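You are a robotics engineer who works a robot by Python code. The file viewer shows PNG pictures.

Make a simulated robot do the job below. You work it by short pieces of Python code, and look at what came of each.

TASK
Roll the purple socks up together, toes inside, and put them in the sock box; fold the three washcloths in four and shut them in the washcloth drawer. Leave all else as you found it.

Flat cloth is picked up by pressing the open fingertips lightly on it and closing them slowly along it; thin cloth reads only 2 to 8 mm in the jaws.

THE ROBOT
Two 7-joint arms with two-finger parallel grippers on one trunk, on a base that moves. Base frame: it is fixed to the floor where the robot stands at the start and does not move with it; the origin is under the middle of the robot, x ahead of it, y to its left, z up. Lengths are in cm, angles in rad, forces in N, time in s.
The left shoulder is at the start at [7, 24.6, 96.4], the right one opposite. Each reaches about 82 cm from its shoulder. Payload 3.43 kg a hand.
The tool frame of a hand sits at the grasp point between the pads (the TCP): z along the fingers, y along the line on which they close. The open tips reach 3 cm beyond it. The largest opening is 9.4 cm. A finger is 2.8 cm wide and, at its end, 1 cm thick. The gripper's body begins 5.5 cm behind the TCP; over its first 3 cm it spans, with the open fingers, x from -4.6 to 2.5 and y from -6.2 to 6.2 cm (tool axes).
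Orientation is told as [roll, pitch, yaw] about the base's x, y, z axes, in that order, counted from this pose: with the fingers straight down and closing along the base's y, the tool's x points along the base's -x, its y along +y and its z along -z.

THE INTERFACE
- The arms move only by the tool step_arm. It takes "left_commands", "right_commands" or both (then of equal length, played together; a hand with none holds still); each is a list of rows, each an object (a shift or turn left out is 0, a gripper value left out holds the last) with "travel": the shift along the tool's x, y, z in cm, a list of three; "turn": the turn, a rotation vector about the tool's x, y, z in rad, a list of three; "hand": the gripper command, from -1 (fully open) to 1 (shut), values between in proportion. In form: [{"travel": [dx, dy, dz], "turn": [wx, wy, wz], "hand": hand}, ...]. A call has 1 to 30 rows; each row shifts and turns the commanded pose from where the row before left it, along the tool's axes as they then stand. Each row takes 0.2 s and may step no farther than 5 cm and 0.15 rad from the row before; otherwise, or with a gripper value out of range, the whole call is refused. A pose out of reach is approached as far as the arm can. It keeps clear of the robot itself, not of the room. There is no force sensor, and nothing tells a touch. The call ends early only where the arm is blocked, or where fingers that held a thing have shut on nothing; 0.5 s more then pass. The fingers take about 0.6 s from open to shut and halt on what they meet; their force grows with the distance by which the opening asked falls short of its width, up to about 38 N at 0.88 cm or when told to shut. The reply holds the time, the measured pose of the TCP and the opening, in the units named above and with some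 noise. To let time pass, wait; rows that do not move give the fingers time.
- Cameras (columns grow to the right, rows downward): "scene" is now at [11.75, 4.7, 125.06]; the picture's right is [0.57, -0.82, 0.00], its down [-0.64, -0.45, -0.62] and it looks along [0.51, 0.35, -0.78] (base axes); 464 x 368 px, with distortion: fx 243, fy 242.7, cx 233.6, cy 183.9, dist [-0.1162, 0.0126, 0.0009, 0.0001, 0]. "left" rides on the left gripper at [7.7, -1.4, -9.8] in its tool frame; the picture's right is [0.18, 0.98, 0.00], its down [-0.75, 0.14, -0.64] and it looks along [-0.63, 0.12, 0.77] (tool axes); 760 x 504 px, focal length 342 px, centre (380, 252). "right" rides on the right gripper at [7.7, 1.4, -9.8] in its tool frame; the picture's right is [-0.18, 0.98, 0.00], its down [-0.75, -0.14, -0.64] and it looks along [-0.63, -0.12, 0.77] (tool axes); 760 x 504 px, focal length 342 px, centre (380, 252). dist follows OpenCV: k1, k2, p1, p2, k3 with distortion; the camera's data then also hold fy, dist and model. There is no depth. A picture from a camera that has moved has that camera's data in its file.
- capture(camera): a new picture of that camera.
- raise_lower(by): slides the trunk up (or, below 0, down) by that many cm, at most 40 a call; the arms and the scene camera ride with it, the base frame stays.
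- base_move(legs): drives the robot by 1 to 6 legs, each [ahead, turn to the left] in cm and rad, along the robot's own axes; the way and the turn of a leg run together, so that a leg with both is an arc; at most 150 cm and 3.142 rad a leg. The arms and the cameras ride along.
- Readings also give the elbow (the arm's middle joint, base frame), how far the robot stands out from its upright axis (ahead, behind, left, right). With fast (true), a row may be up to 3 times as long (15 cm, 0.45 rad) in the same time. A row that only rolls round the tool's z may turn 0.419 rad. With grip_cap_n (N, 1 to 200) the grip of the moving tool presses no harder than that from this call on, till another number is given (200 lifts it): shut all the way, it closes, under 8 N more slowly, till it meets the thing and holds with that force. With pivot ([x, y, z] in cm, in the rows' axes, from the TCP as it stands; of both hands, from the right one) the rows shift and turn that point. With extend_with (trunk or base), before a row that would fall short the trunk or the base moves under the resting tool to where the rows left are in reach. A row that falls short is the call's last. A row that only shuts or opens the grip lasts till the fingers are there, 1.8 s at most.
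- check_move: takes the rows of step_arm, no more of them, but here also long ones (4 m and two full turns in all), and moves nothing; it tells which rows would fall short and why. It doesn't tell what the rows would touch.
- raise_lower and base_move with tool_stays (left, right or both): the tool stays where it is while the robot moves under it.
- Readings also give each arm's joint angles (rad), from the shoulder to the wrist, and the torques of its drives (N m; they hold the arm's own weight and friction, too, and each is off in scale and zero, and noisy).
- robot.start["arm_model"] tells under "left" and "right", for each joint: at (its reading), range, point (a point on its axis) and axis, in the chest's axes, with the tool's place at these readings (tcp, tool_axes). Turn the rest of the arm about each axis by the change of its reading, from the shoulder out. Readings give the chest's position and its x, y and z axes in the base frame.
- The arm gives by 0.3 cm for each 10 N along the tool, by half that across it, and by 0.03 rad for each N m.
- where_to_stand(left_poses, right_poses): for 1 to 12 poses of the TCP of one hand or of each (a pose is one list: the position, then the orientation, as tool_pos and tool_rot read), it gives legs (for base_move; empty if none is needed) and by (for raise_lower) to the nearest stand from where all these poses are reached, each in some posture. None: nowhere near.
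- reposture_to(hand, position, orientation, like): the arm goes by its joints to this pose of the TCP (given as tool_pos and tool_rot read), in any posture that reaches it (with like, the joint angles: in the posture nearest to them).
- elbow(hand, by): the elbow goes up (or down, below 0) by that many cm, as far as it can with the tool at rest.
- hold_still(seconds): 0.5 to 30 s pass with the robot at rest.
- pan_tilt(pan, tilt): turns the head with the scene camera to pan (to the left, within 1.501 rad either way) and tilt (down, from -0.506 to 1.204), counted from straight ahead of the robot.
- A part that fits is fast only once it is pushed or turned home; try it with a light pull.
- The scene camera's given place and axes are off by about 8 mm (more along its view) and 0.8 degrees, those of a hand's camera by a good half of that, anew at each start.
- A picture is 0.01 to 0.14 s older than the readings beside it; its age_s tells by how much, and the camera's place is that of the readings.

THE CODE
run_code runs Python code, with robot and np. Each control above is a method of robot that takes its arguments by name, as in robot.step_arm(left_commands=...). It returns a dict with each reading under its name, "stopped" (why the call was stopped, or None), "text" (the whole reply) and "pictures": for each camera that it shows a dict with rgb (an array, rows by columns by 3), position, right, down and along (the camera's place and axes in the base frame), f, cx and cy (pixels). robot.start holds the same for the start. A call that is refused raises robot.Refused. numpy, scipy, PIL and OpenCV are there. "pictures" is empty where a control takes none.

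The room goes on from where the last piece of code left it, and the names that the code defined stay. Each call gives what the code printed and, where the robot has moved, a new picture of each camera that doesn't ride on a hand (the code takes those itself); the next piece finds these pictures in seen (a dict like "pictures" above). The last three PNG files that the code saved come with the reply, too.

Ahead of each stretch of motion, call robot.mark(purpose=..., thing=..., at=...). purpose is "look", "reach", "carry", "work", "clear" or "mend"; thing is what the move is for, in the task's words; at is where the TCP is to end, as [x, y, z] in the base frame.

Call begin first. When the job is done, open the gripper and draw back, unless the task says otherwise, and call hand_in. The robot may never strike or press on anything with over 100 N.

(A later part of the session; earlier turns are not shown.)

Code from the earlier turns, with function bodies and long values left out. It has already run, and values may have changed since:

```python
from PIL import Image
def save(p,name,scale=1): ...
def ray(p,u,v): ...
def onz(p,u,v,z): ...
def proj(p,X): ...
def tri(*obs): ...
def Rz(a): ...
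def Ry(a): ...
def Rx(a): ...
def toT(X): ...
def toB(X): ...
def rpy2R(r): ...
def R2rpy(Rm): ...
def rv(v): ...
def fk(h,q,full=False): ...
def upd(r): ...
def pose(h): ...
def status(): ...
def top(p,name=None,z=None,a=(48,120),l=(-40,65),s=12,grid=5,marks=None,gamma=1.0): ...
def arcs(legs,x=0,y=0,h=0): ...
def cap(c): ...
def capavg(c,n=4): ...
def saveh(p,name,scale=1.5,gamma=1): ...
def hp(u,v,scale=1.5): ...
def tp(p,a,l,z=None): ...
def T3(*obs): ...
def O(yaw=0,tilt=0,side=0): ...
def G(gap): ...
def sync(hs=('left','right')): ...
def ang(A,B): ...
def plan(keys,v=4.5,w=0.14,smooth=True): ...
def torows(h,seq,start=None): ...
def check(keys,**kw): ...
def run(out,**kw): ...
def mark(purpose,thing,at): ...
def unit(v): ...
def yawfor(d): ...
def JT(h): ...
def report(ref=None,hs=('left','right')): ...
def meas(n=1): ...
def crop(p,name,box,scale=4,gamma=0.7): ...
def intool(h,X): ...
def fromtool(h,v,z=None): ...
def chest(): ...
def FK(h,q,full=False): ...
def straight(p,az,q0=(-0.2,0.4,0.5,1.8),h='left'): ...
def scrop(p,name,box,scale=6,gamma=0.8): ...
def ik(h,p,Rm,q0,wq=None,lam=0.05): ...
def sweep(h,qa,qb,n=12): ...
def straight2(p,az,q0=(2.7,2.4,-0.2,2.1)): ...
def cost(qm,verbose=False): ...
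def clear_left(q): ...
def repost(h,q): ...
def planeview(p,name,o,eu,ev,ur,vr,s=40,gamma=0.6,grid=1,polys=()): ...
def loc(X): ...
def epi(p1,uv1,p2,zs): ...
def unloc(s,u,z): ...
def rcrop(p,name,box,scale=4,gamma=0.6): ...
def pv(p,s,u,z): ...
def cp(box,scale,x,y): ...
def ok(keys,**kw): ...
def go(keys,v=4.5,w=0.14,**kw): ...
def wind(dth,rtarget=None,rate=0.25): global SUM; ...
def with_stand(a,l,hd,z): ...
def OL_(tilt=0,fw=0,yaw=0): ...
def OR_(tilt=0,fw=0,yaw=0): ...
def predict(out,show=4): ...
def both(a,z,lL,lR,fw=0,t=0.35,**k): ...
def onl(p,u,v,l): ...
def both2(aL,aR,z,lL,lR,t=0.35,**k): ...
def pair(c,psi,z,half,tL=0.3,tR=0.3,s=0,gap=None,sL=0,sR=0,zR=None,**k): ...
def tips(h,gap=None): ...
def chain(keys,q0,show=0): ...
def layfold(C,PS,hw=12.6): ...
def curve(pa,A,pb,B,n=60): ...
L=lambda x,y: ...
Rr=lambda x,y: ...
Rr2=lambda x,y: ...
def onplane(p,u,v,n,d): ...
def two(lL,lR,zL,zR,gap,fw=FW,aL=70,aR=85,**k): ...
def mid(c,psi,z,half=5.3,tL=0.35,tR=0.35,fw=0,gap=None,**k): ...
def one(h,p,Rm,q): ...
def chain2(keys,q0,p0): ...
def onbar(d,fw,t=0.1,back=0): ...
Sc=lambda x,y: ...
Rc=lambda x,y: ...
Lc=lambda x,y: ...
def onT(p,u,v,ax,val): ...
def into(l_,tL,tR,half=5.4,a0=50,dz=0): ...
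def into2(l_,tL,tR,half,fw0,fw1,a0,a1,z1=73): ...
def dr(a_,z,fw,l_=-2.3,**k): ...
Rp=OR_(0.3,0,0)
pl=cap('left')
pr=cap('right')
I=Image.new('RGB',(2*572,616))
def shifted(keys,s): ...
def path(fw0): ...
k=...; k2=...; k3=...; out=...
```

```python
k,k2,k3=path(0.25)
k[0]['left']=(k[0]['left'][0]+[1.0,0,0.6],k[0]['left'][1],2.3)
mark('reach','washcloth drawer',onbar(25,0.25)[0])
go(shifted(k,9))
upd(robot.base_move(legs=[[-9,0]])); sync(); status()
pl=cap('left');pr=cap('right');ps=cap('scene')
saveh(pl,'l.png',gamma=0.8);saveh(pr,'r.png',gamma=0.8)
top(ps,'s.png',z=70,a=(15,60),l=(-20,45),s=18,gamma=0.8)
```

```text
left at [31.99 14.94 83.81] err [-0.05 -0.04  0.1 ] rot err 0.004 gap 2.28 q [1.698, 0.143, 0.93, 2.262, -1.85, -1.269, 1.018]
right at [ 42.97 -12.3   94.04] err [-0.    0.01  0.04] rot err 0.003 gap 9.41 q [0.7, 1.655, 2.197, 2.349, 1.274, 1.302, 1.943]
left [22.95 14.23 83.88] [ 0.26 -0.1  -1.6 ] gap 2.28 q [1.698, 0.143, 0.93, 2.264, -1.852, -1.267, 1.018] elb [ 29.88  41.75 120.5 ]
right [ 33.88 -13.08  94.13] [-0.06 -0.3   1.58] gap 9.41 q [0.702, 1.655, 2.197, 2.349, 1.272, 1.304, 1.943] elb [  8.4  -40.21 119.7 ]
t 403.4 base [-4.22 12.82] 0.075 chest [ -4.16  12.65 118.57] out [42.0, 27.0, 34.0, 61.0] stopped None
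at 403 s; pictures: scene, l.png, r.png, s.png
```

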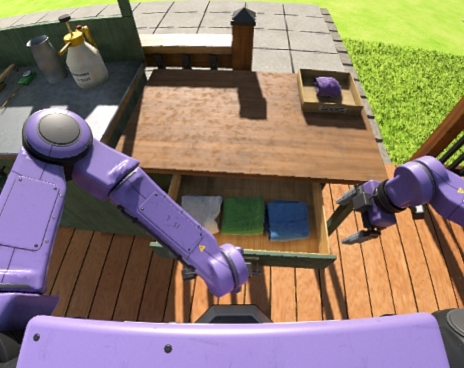

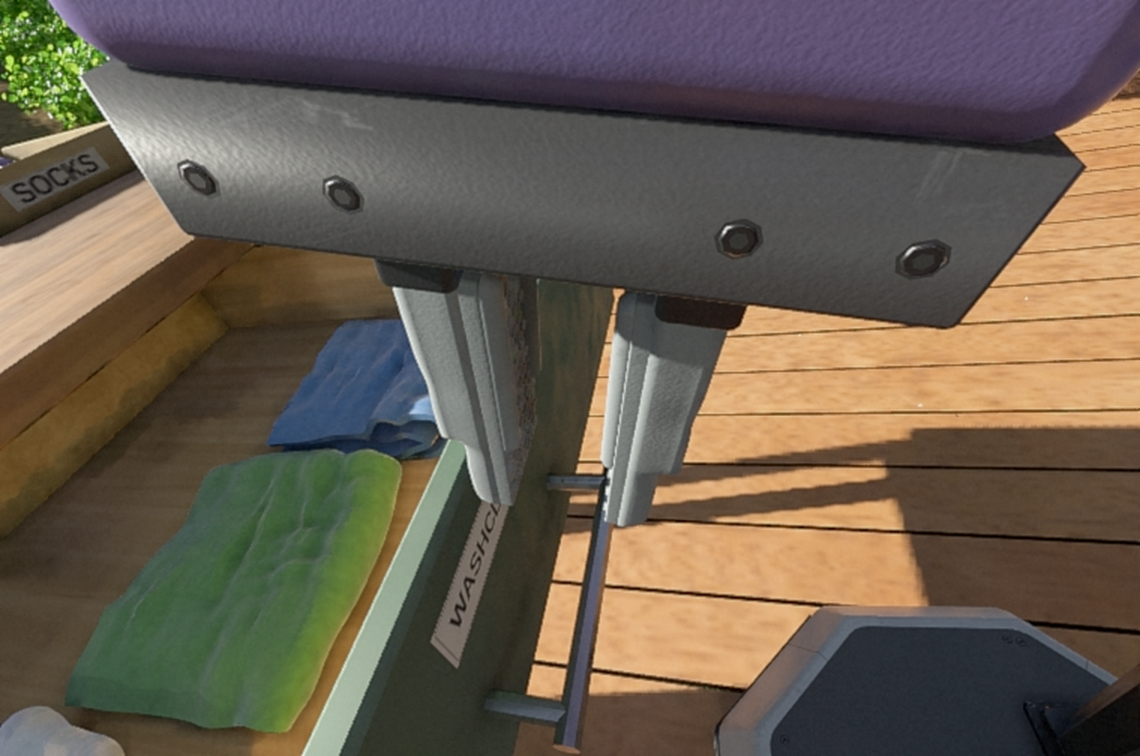

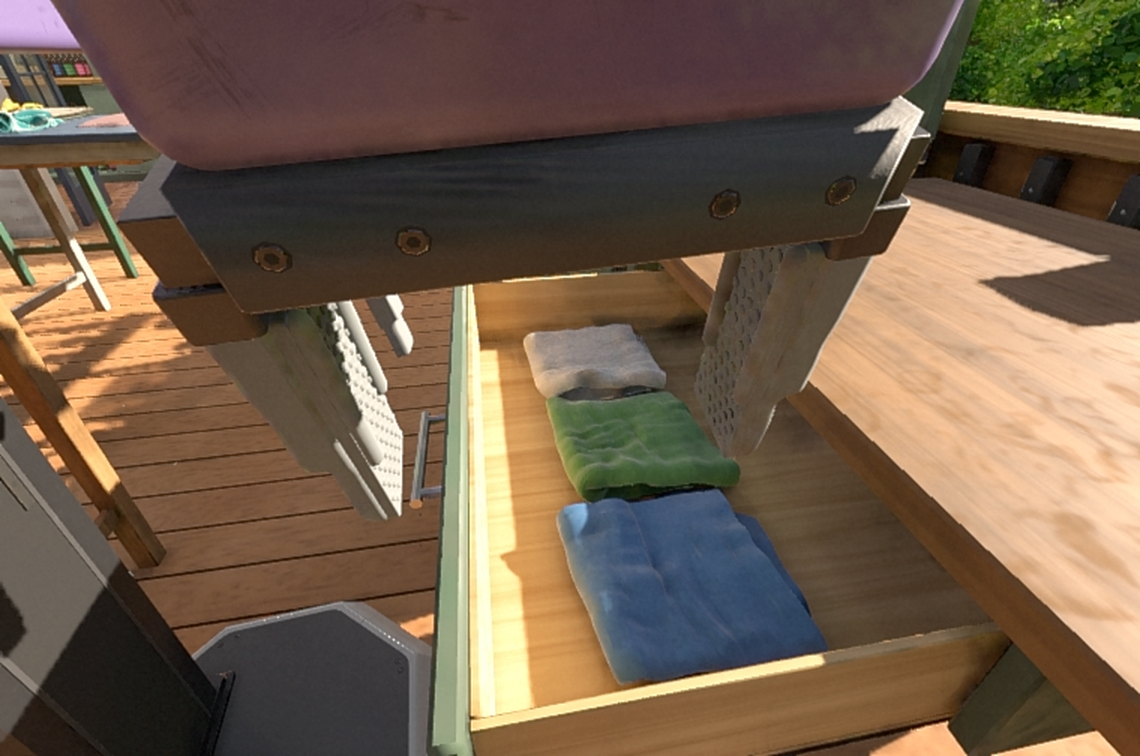

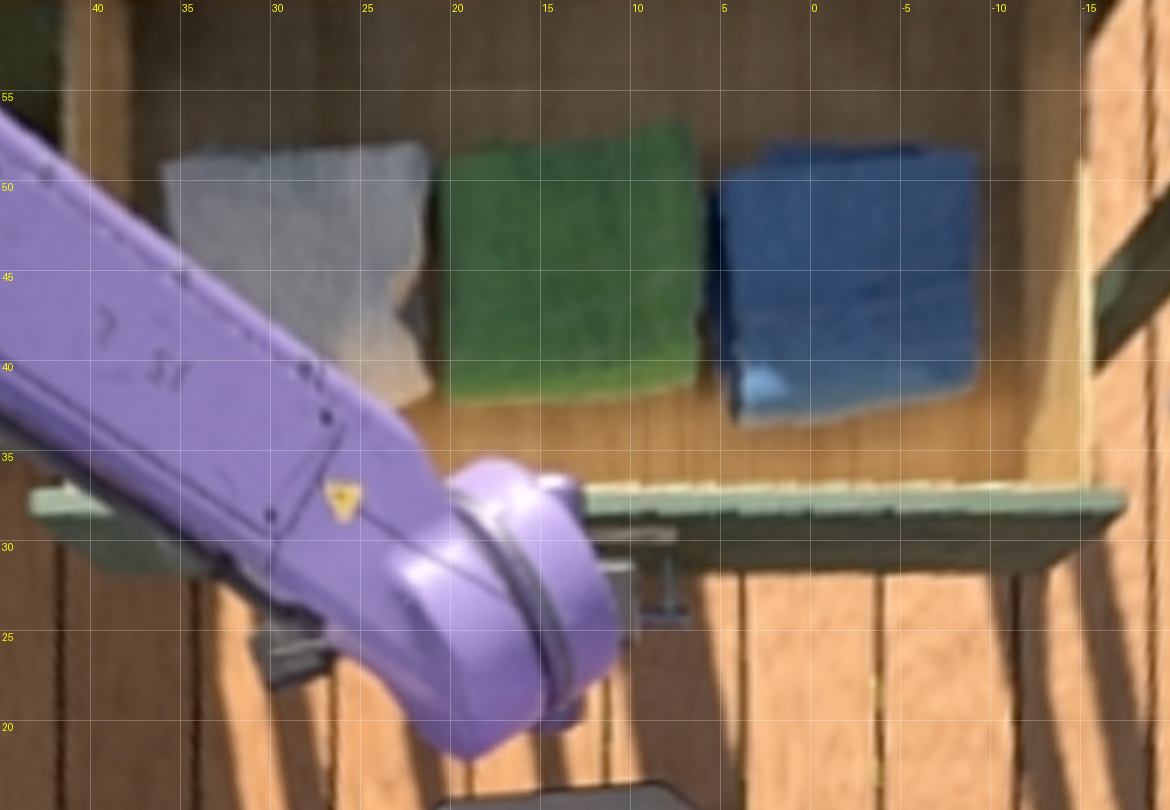

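```python
pl=capavg('left');pr=capavg('right');ps=capavg('scene')
def z_(p,x0,x1,y0,y1,name,k=6,g=0.6):
    im=np.asarray(p['rgb'])[::-1,::-1][y0:y1,x0:x1]; Image.fromarray((255*(im/255.)**g).clip(0,255).astype('uint8')).resize(((x1-x0)*k,(y1-y0)*k),Image.LANCZOS).save(name)
z_(pl,150,330,200,330,'l.png'); z_(pr,350,570,290,470,'r.png',5)
top(ps,'s.png',z=69.3,a=(33,58),l=(-13,12),s=36,gamma=0.55)
print('bar ends',T3((pl,*hp(567,748)),(pr,*hp(426,414))),onT(pl,*hp(567,748),2,72.6),onT(pr,*hp(416,503),2,72.6),onT(pr,*hp(426,414),2,72.6),onT(pl,*hp(596,570),2,72.6))
```

```text
bar ends (array([25.29, 18.97, 71.06]), [0.05, 0.05]) [24.9  19.26 72.6 ] [25.48  5.5  72.6 ] [25.59 16.77 72.6 ] [24.86 13.12 72.6 ]
at 403 s; pictures: l.png, r.png, s.png
```

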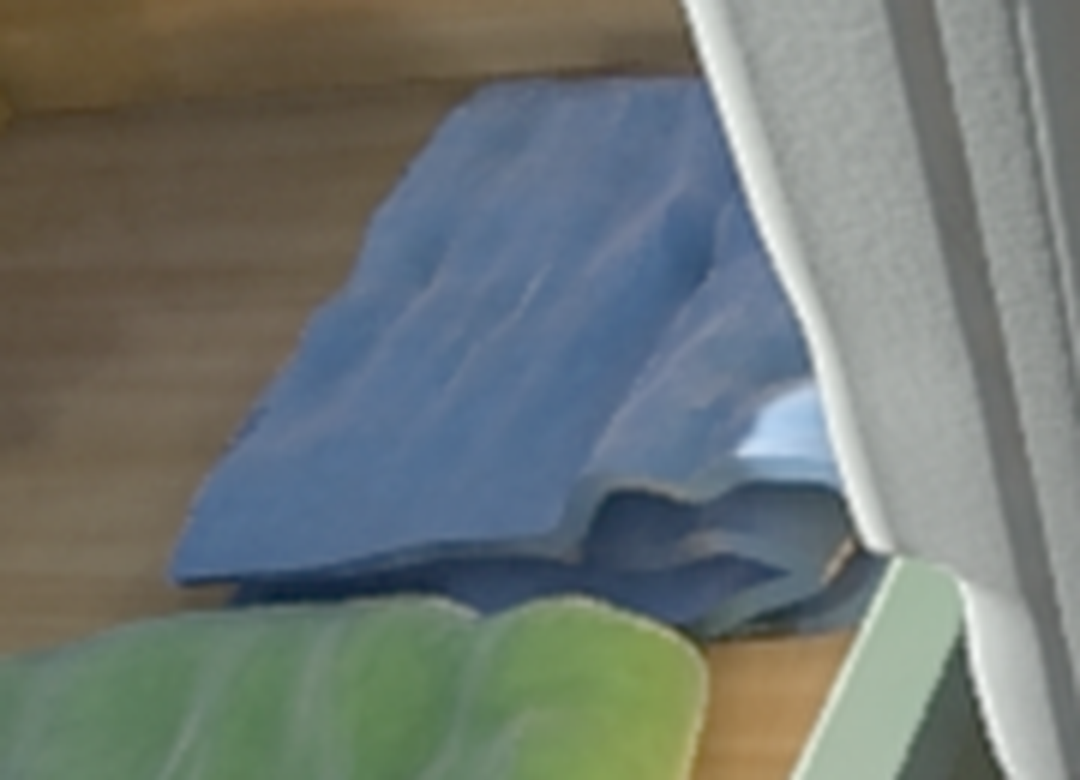

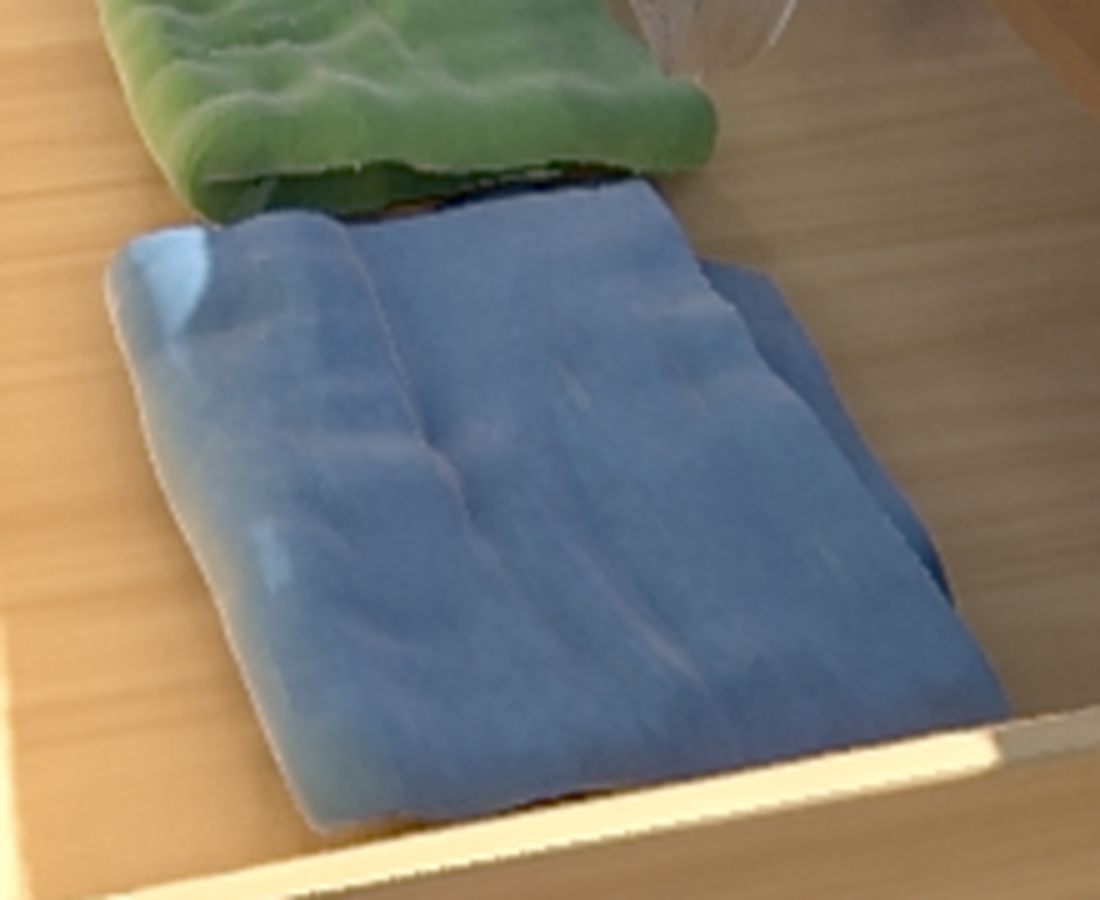

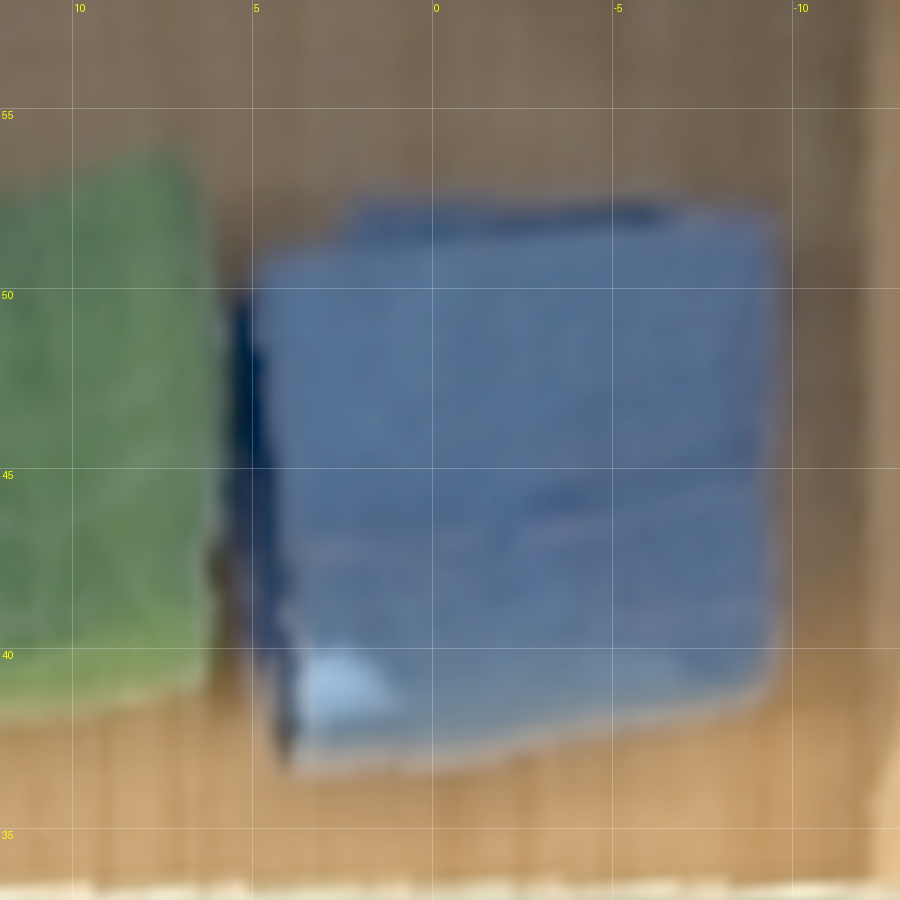

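```python
def campic(h,p,Rm):
    s=1 if h=='left' else -1
    c=np.array([7.7,-1.4*s,-9.8]); r=np.array([0.18*s,0.98,0]); d=np.array([-0.75,0.14*s,-0.64]); al=np.array([-0.63,0.12*s,0.77])
    return np.array(p)+Rm@c,Rm@r,Rm@d,Rm@al
def hit(cam,u,v,z):
    o,r,d,al=cam; x,y=hp(u,v); dd=al+r*(x-380)/342+d*(y-252)/342; return np.round(o+dd*(z-o[2])/dd[2],1)
c1=campic('left',[38.9,3.07,73.59],OL_(0.4,0.25))
print('held: top',hit(c1,210,543,70.6),'mid',hit(c1,225,600,69.6),'bottom',hit(c1,238,658,68.7))
c2=campic('right',[38.81,8.19,73.47],OR_(0.33,0.25))
print('after: ',hit(c2,812,556,68.7),hit(c2,885,565,69.4),'top',hit(c2,945,573,70.6))
c3=campic('left',[40.7,3.14,83.95],OL_(0.4,0.15))
print('after: top',hit(c3,341,742,70.6),'inner',[hit(c3,336,687,z) for z in (69,69.5,70)],'low',hit(c3,368,752,69.5))
print('now inner',[onT(pr,759.5-(350+770/5),503.5-(290+275/5),2,z) for z in (69,69.5,70)],'top',[onT(pr,759.5-(350+645/5),503.5-(290+180/5),2,z) for z in (70,70.5)],onT(pl,759.5-(150+172/6),503.5-(200+580/6),2,70.5))
```

```text
held: top [49.6  5.  70.6] mid [48.7  6.  69.6] bottom [47.8  7.  68.7]
after:  [47.4  7.1 68.7] [48.9  6.2 69.4] top [49.1  4.9 70.6]
after: top [49.8  5.  70.6] inner [array([52.2,  2.3, 69. ]), array([51.9,  2.5, 69.5]), array([51.5,  2.8, 70. ])] low [49.2  4.7 69.5]
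now inner [array([52.05,  2.62, 69.  ]), array([51.73,  2.22, 69.5 ]), array([51.42,  1.81, 70.  ])] top [array([49.81,  5.27, 70.  ]), array([49.52,  4.81, 70.5 ])] [50.23  4.64 70.5 ]
at 403 s; pictures: none, as the robot has not moved
```

```python
c=campic('left',[38.79,18.35,73.39],OL_(0.33,0.25))
print('green held: top',[hit(c,198,552,z) for z in (69.5,70)],'bottom',hit(c,273,556,68.7))
print('green right: top end',hit(c2,950,535,69.6),'bottom end',hit(c2,848,547,68.8))
c=campic('left',[41.64,18.33,83.96],OL_(0.33,0.15))
print('green after: top',hit(c,357,738,69.9),'inner',hit(c,360,668,69.3),hit(c,358,692,69.3))
c=campic('left',[40.88,31.47,84.12],OL_(0.25,0.15))
print('white after: top',hit(c,330,746,70.3),'inner',hit(c,332,694,69.6),'low',hit(c,358,752,69.2),hit(c,390,755,68.8))
c=campic('right',[41.28,21.46,83.03],OR_(0.35,0.05))
print('white right: top end',hit(c,812,635,69.8),'bottom end',hit(c,735,650,68.8))
z_(pr,330,520,200,350,'r.png',6); z_(pl,20,300,280,504,'l.png',4)
top(ps,'s.png',z=69.3,a=(33,58),l=(2,40),s=28,gamma=0.55)
```

```text
green held: top [array([51.2, 20. , 69.5]), array([50.4, 20.5, 70. ])] bottom [49.3 19.5 68.7]
green right: top end [52.2  7.2 69.6] bottom end [48.9  7.4 68.8]
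green after: top [50.7 20.7 69.9] inner [52.3 17.9 69.3] [51.9 18.8 69.3]
white after: top [50.8 35.4 70.3] inner [52.2 33.5 69.6] low [50.2 35.1 69.2] [49.  34.9 68.8]
white right: top end [51.3 22.  69.8] bottom end [48.4 22.5 68.8]
at 403 s; pictures: r.png, l.png, s.png
```

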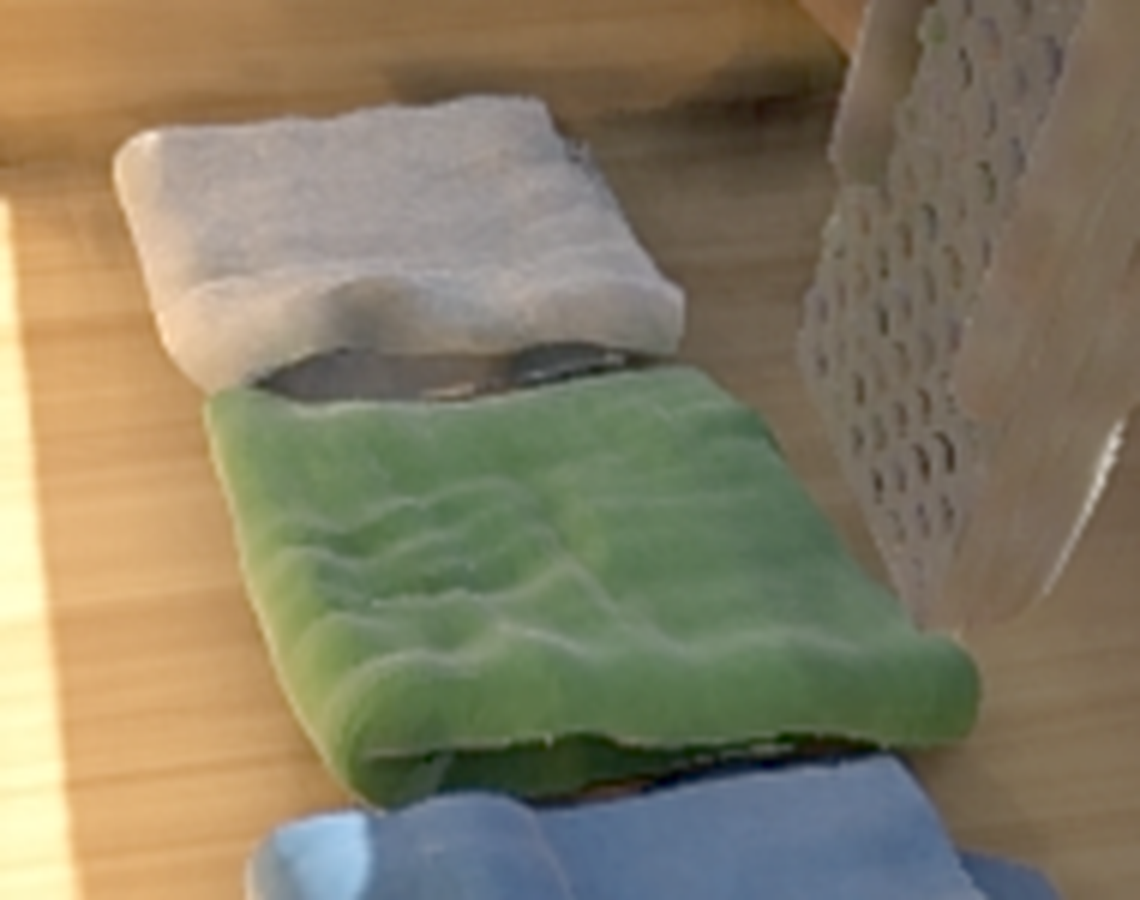

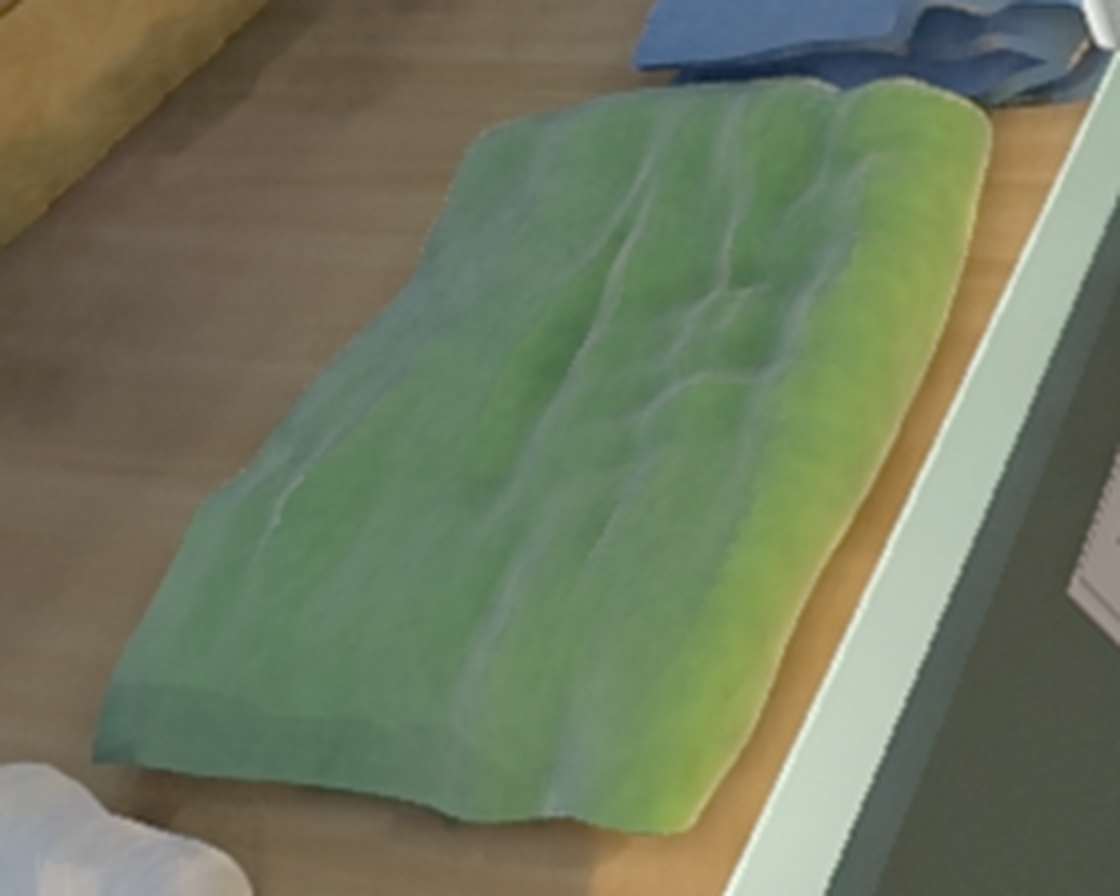

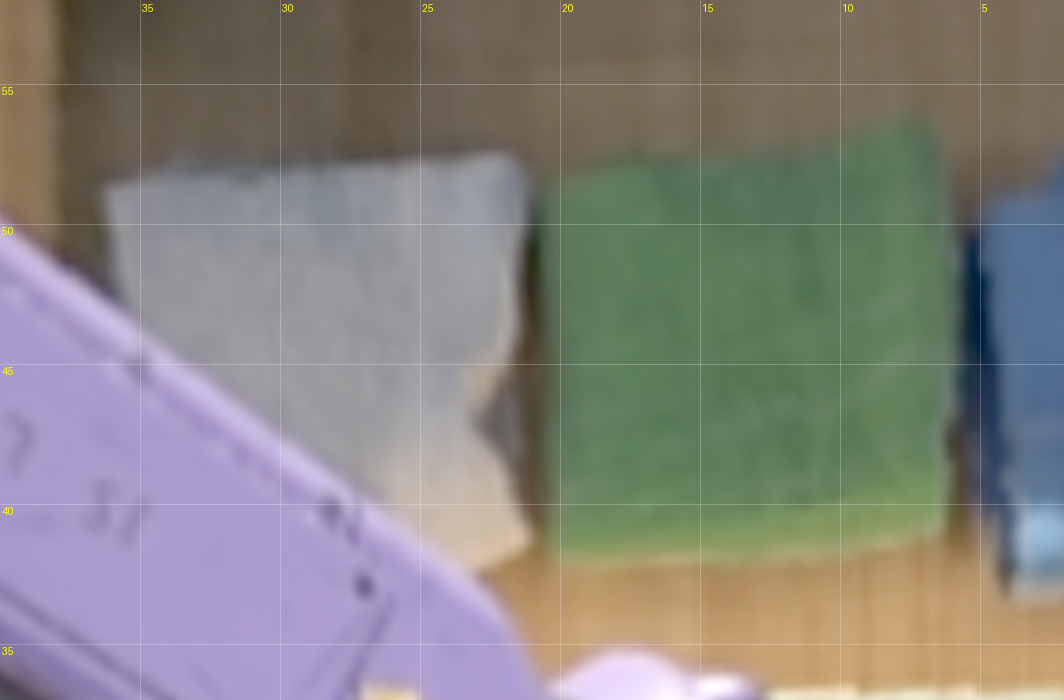

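```python
RD=OL_(0.2,0.6); PD=np.array([50.05,0.9,71.8]); RP=OR_(0.27,0.12); PP=np.array([39.6,-7.2,73.05])
kk=[{'left':([35,7,85],OL_(0.18,0.42),0),'right':([39,-8,84],RP,1.0)},
    {'left':(PD-9*RD[:,2]+[0,1.5,0],RD,0),'right':(PP+[0,0,2.5],RP,0)},
    {'left':(PD-3.5*RD[:,2],RD,0),'right':(PP,RP,0),'n':3}]
k5=[{'left':(PD,RD,0),'n':2},{'left':(PD+[-1.5,2.2,0],OL_(0.2,0.6,0.15),0),'n':5}]
out=plan(kk+k5); print(len(out['left']),ok(out)); predict(out,show=3)
```

```text
17 True
left 0 [25.97 12.42 84.16] [ 1.7   0.13  0.96  2.18 -1.85 -1.24  0.96] 0.0 elb [ 29.76  41.2  120.63]
left 3 [35.  7. 85.] [ 1.67  0.05  1.01  1.89 -1.88 -1.15  0.77] 0.0 elb [ 29.99  38.74 119.89]
left 6 [45.07  4.19 79.08] [ 1.48 -0.1   0.93  1.44 -2.14 -0.97  0.65] 0.0 elb [ 29.54  34.61 114.26]
left 9 [48.11  1.6  74.63] [ 1.32 -0.25  0.9   1.08 -2.12 -0.83  0.48] 0.0 elb [ 27.78  30.48 110.03]
left 12 [49.75  1.34 71.8 ] [ 1.2  -0.32  0.88  0.84 -2.09 -0.75  0.37] 0.0 elb [ 26.02  28.32 107.23]
left 15 [48.85  2.66 71.8 ] [ 1.22 -0.29  0.88  0.93 -2.12 -0.85  0.54] 0.0 elb [ 26.49  29.22 107.58]
left 16 [48.55  3.1  71.8 ] [ 1.23 -0.28  0.88  0.95 -2.13 -0.89  0.59] 0.0 elb [ 26.62  29.49 107.67]
right 0 [ 35.16 -11.81  91.6 ] [0.68 1.55 2.17 2.3  1.15 1.3  2.  ] 0.0 elb [ 10.17 -39.94 117.15]
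right 3 [39. -8. 84.] [0.64 1.24 2.06 2.11 0.85 1.28 2.09] 0.0 elb [ 14.89 -37.26 110.01]
right 6 [39.6  -7.2  75.55] [0.56 1.09 1.99 1.91 0.77 1.13 2.1 ] 0.0 elb [ 15.89 -35.03 105.83]
right 9 [39.6  -7.2  73.05] [0.53 1.05 1.98 1.84 0.76 1.09 2.09] 0.0 elb [ 15.99 -34.33 104.7 ]
right 12 [39.6  -7.2  73.05] [0.53 1.05 1.98 1.84 0.76 1.09 2.09] 0.0 elb [ 15.99 -34.33 104.7 ]
right 15 [39.6  -7.2  73.05] [0.53 1.05 1.98 1.84 0.76 1.09 2.09] 0.0 elb [ 15.99 -34.33 104.7 ]
right 16 [39.6  -7.2  73.05] [0.53 1.05 1.98 1.84 0.76 1.09 2.09] 0.0 elb [ 15.99 -34.33 104.7 ]
at 403 s; pictures: scene
```

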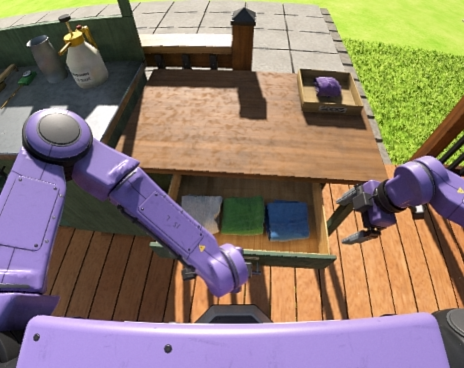

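```python
mark('mend','blue washcloth',PD)
go(kk)
pl=capavg('left');pr=cap('right')
saveh(pl,'l.png',gamma=0.6)
top(pl,'a.png',z=69.2,a=(40,58),l=(-8,10),s=45,gamma=0.55,grid=2,marks=[(51,1.2)])
print(tips('left'))
```

```text
left at [48.14  1.61 74.62] err [ 0.03  0.02 -0.01] rot err 0.002 gap 0.0 q [1.333, -0.246, 0.894, 1.091, -2.112, -0.833, 0.492]
right at [39.67 -7.2  73.16] err [ 0.07 -0.    0.11] rot err 0.005 gap 0.0 q [0.579, 1.065, 1.923, 1.85, 0.782, 1.07, 2.105]
[array([49.95,  2.29, 71.98]), array([49.95,  2.29, 71.98])]
at 406 s; pictures: scene, l.png, a.png
```

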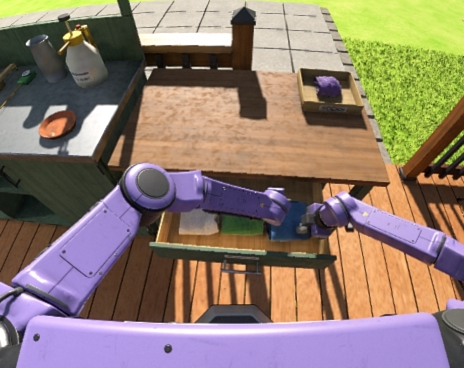

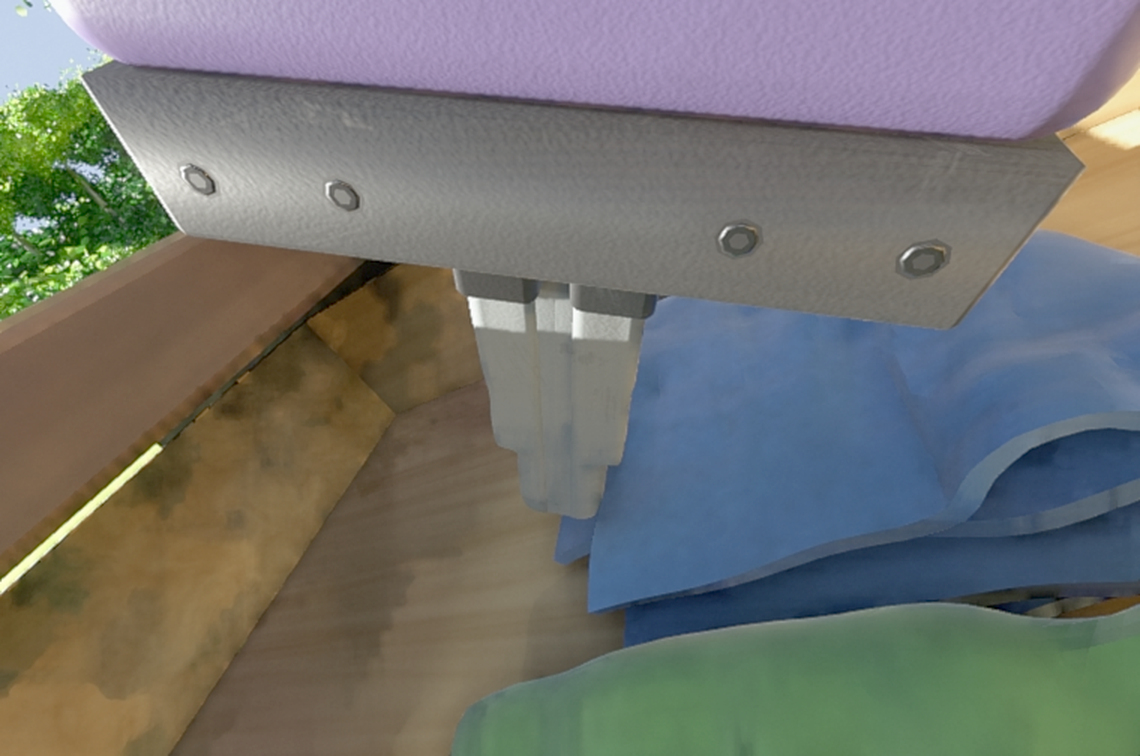

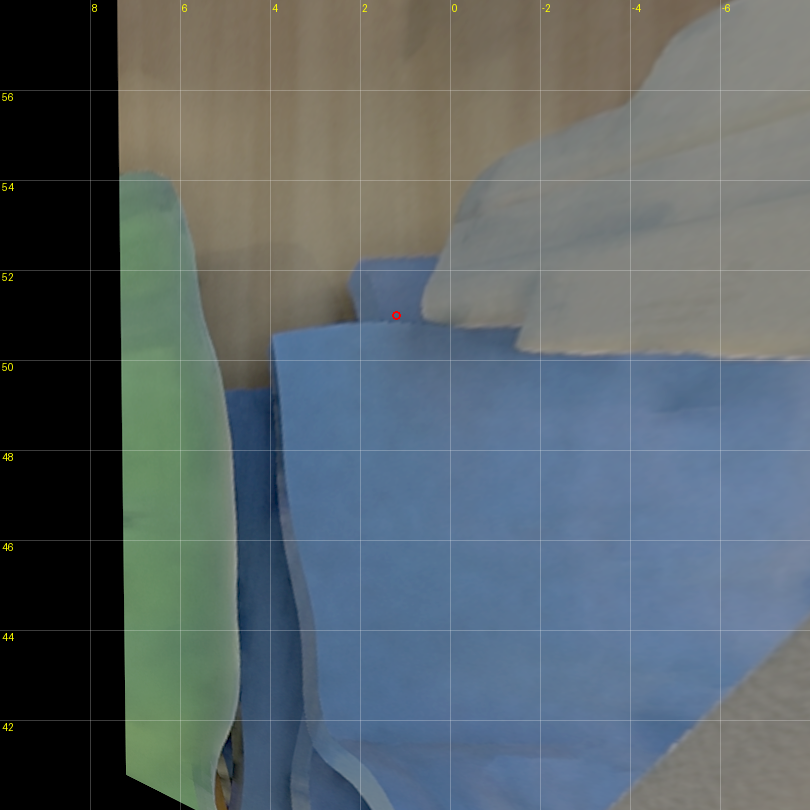

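```python
PD=np.array([50.25,0.7,71.75])
go([{'left':(PD+[-0.15,0.1,1.2],RD,0),'right':(PP+[0,0,-0.15],RP,0),'n':2},{'left':(PD,RD,0),'n':2}])
pl=capavg('left')
saveh(pl,'l.png',gamma=0.6)
```

```text
left at [50.21  0.75 72.17] err [-0.04  0.05  0.42] rot err 0.005 gap 0.0 q [1.215, -0.346, 0.855, 0.81, -2.053, -0.721, 0.319]
right at [39.65 -7.18 73.11] err [0.05 0.02 0.21] rot err 0.006 gap 0.0 q [0.578, 1.063, 1.922, 1.845, 0.78, 1.066, 2.105]
at 407 s; pictures: scene, l.png
```

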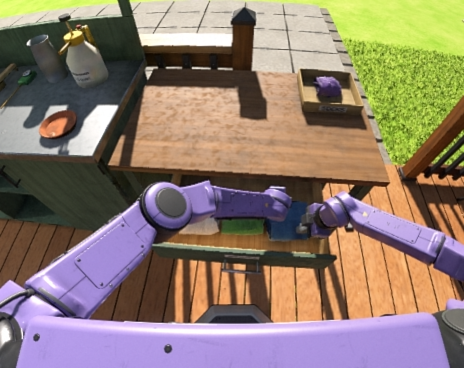

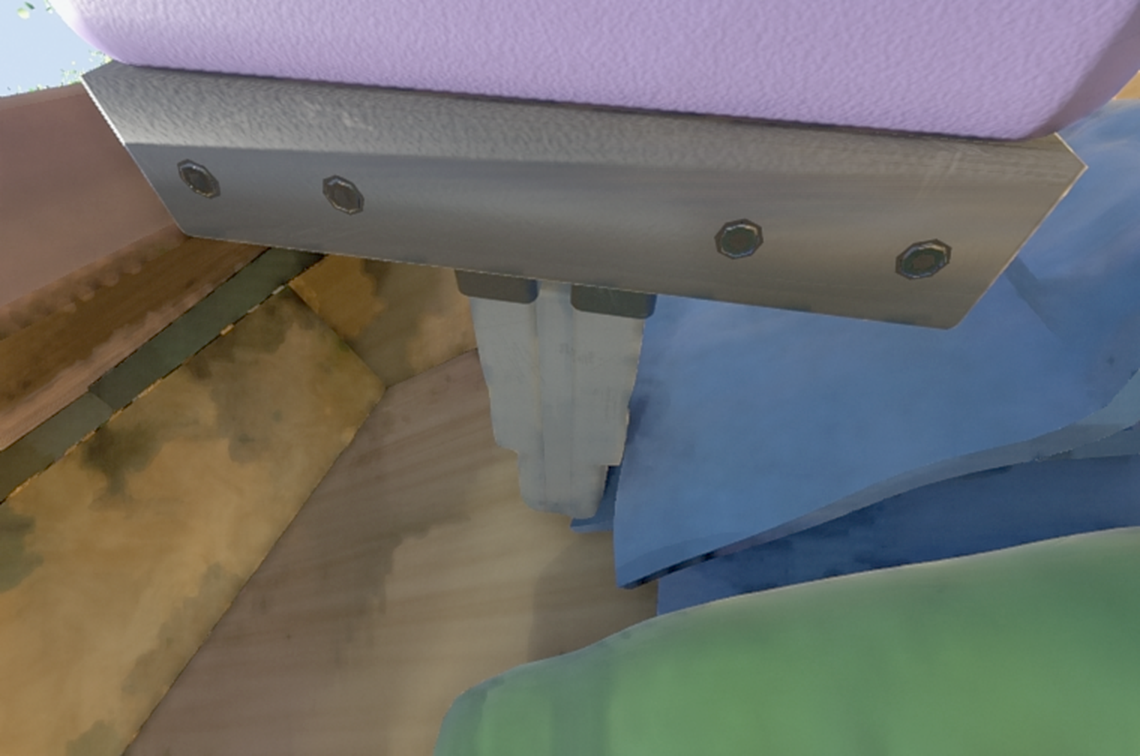

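```python
PD2=PD+[-1.5,2.3,0.2]; RD2=OL_(0.2,0.6,0.12)
mark('mend','blue washcloth',PD2)
go([{'left':(PD2,RD2,0),'n':6}])
pl=capavg('left')
saveh(pl,'l.png',gamma=0.6)
```

```text
left at [48.89  2.86 72.19] err [ 0.14 -0.14  0.24] rot err 0.009 gap 0.0 q [1.236, -0.278, 0.883, 0.96, -2.136, -0.867, 0.564]
at 409 s; pictures: scene, l.png
```

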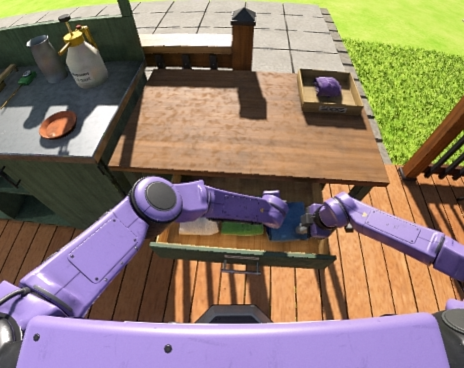

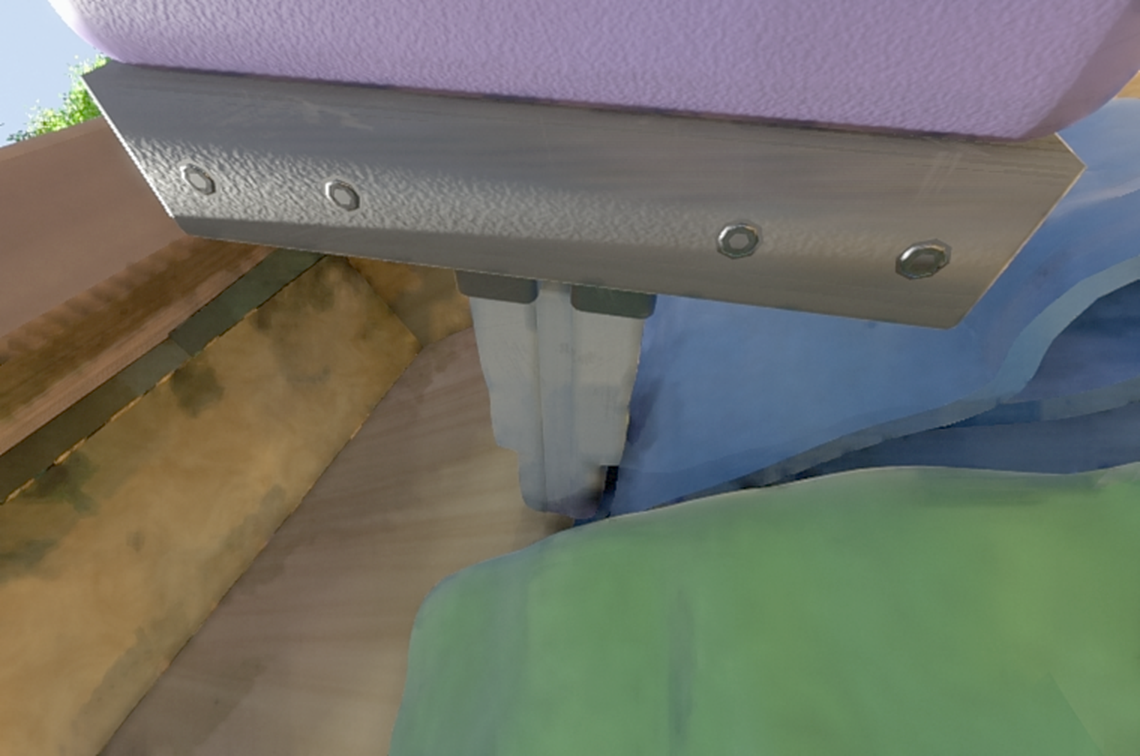

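```python
mark('clear','blue washcloth',[41,2,82])
go([{'left':(PD2+[0.1,-0.1,2.2],RD2,0),'right':(PP+[0,0,0],RP,0),'n':2},
    {'left':([46,2.3,77.5],OL_(0.2,0.55,0.05),1.0),'right':(PP+[0,0,3.5],RP,1.0),'n':2},
    {'left':([41,2.0,82],OL_(0.18,0.42),2.3),'right':([39,-9,85],OR_(0.3,0.08),7),'n':2}])
pl=capavg('left');pr=capavg('right')
top(pl,'a.png',z=69.8,a=(32,58),l=(-13,13),s=22,gamma=0.6); top(pr,'b.png',z=69.8,a=(32,58),l=(-13,13),s=22,gamma=0.6)
I=Image.new('RGB',(2*572,572)); I.paste(Image.open('a.png'),(0,0)); I.paste(Image.open('b.png'),(572,0)); I.save('c.png')
saveh(pl,'l.png',gamma=0.6);saveh(pr,'r.png',gamma=0.6)
```

```text
left at [41.17  1.97 81.89] err [ 0.17 -0.03 -0.11] rot err 0.007 gap 2.3 q [1.539, -0.115, 1.033, 1.501, -1.806, -1.052, 0.518]
right at [39.12 -9.   84.87] err [ 0.12 -0.   -0.13] rot err 0.007 gap 6.99 q [0.714, 1.29, 2.019, 2.1, 0.984, 1.272, 2.023]
at 411 s; pictures: scene, c.png, l.png, r.png
```

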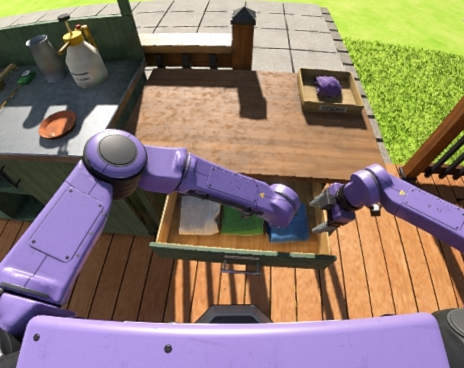

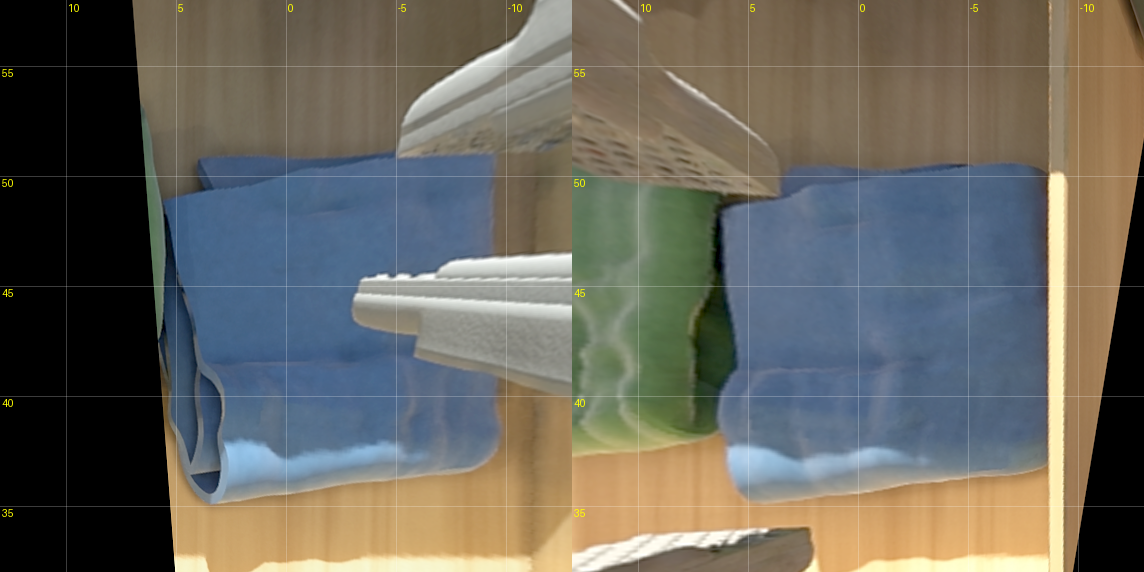

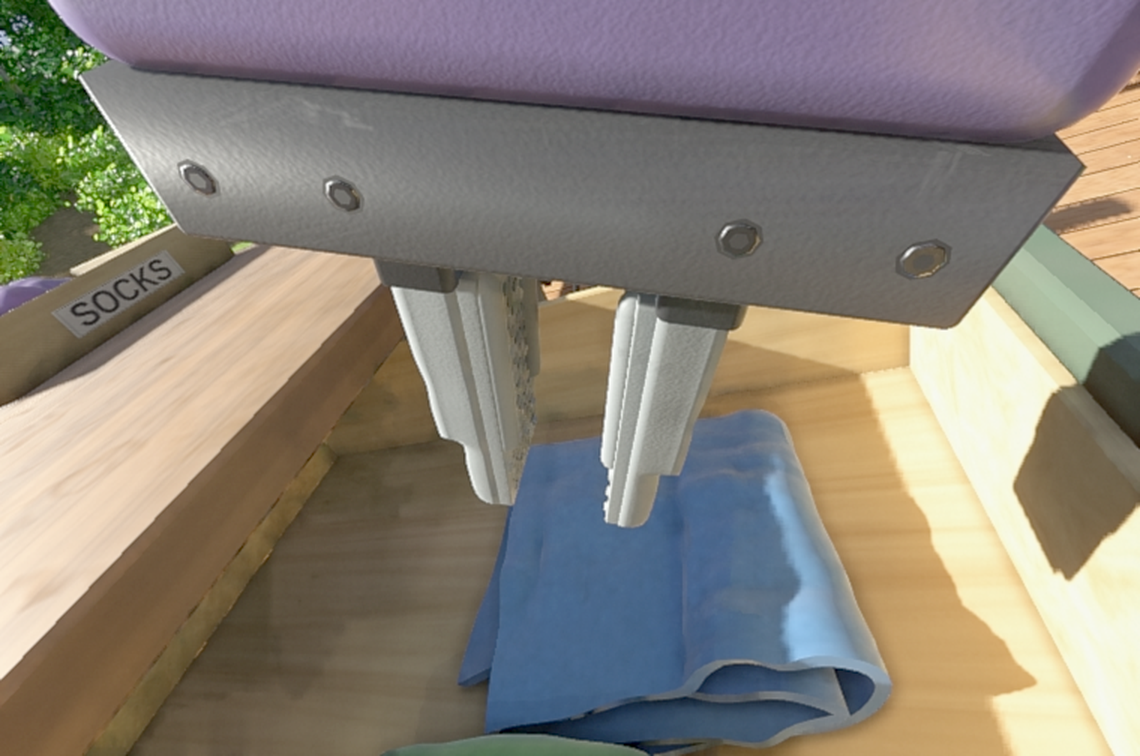

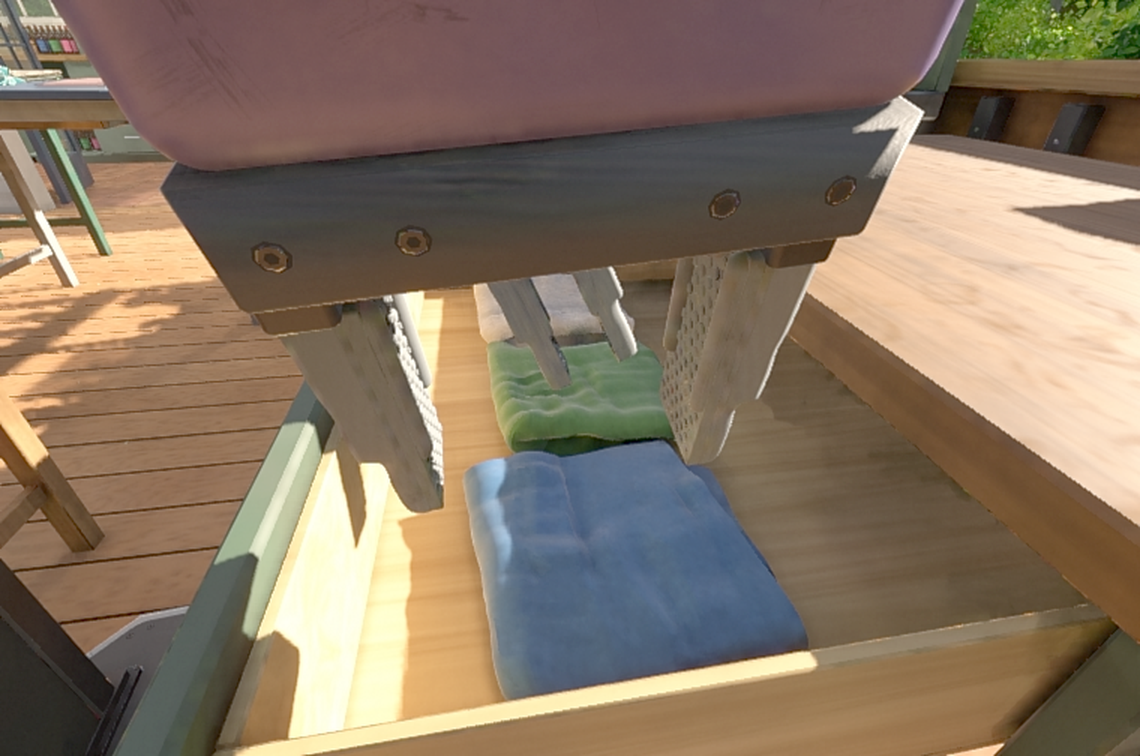

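```python
mark('reach','washcloth drawer',onbar(24.9,0.25)[0])
p0,R0=onbar(24.9,0.25,back=5.5)
kk=[{'left':([33,8,84.5],OL_(0.14,0.33),2.3),'right':([38,-11.5,89.5],OR_(0.3,0.06),9.4)},
    {'left':([24.2,13.6,83.6],R0,2.3),'right':([37,-14,94],OR_(0.3,0.05),9.4)},
    {'left':(p0,R0,2.3),'n':2}]
go(kk)
pl2=capavg('left'); ps=capavg('scene')
saveh(pl2,'l.png',gamma=0.8)
top(ps,'s.png',z=69.8,a=(25,60),l=(-15,40),s=20,gamma=0.6)
```

```text
CHECK: right hand would fall short: row 10, 11, 12 (row 10: joint 3, 7 at its end (1 is at the shoulder); short by 0.4 cm and 0.14 rad; another posture of the arm reaches the last pose; with extend_with the robot looks for a place from which the rows are in reach)
Traceback (most recent call last):
  File "code217", line 6, in <module>
    go(kk)
    ~~^^^^
  File "code45", line 14, in go
    if not ok(out): raise RuntimeError('not in reach; nothing moved')
                    ^^^^^^^^^^^^^^^^^^^^^^^^^^^^^^^^^^^^^^^^^^^^^^^^^
RuntimeError: not in reach; nothing moved
at 411 s; pictures: scene
```

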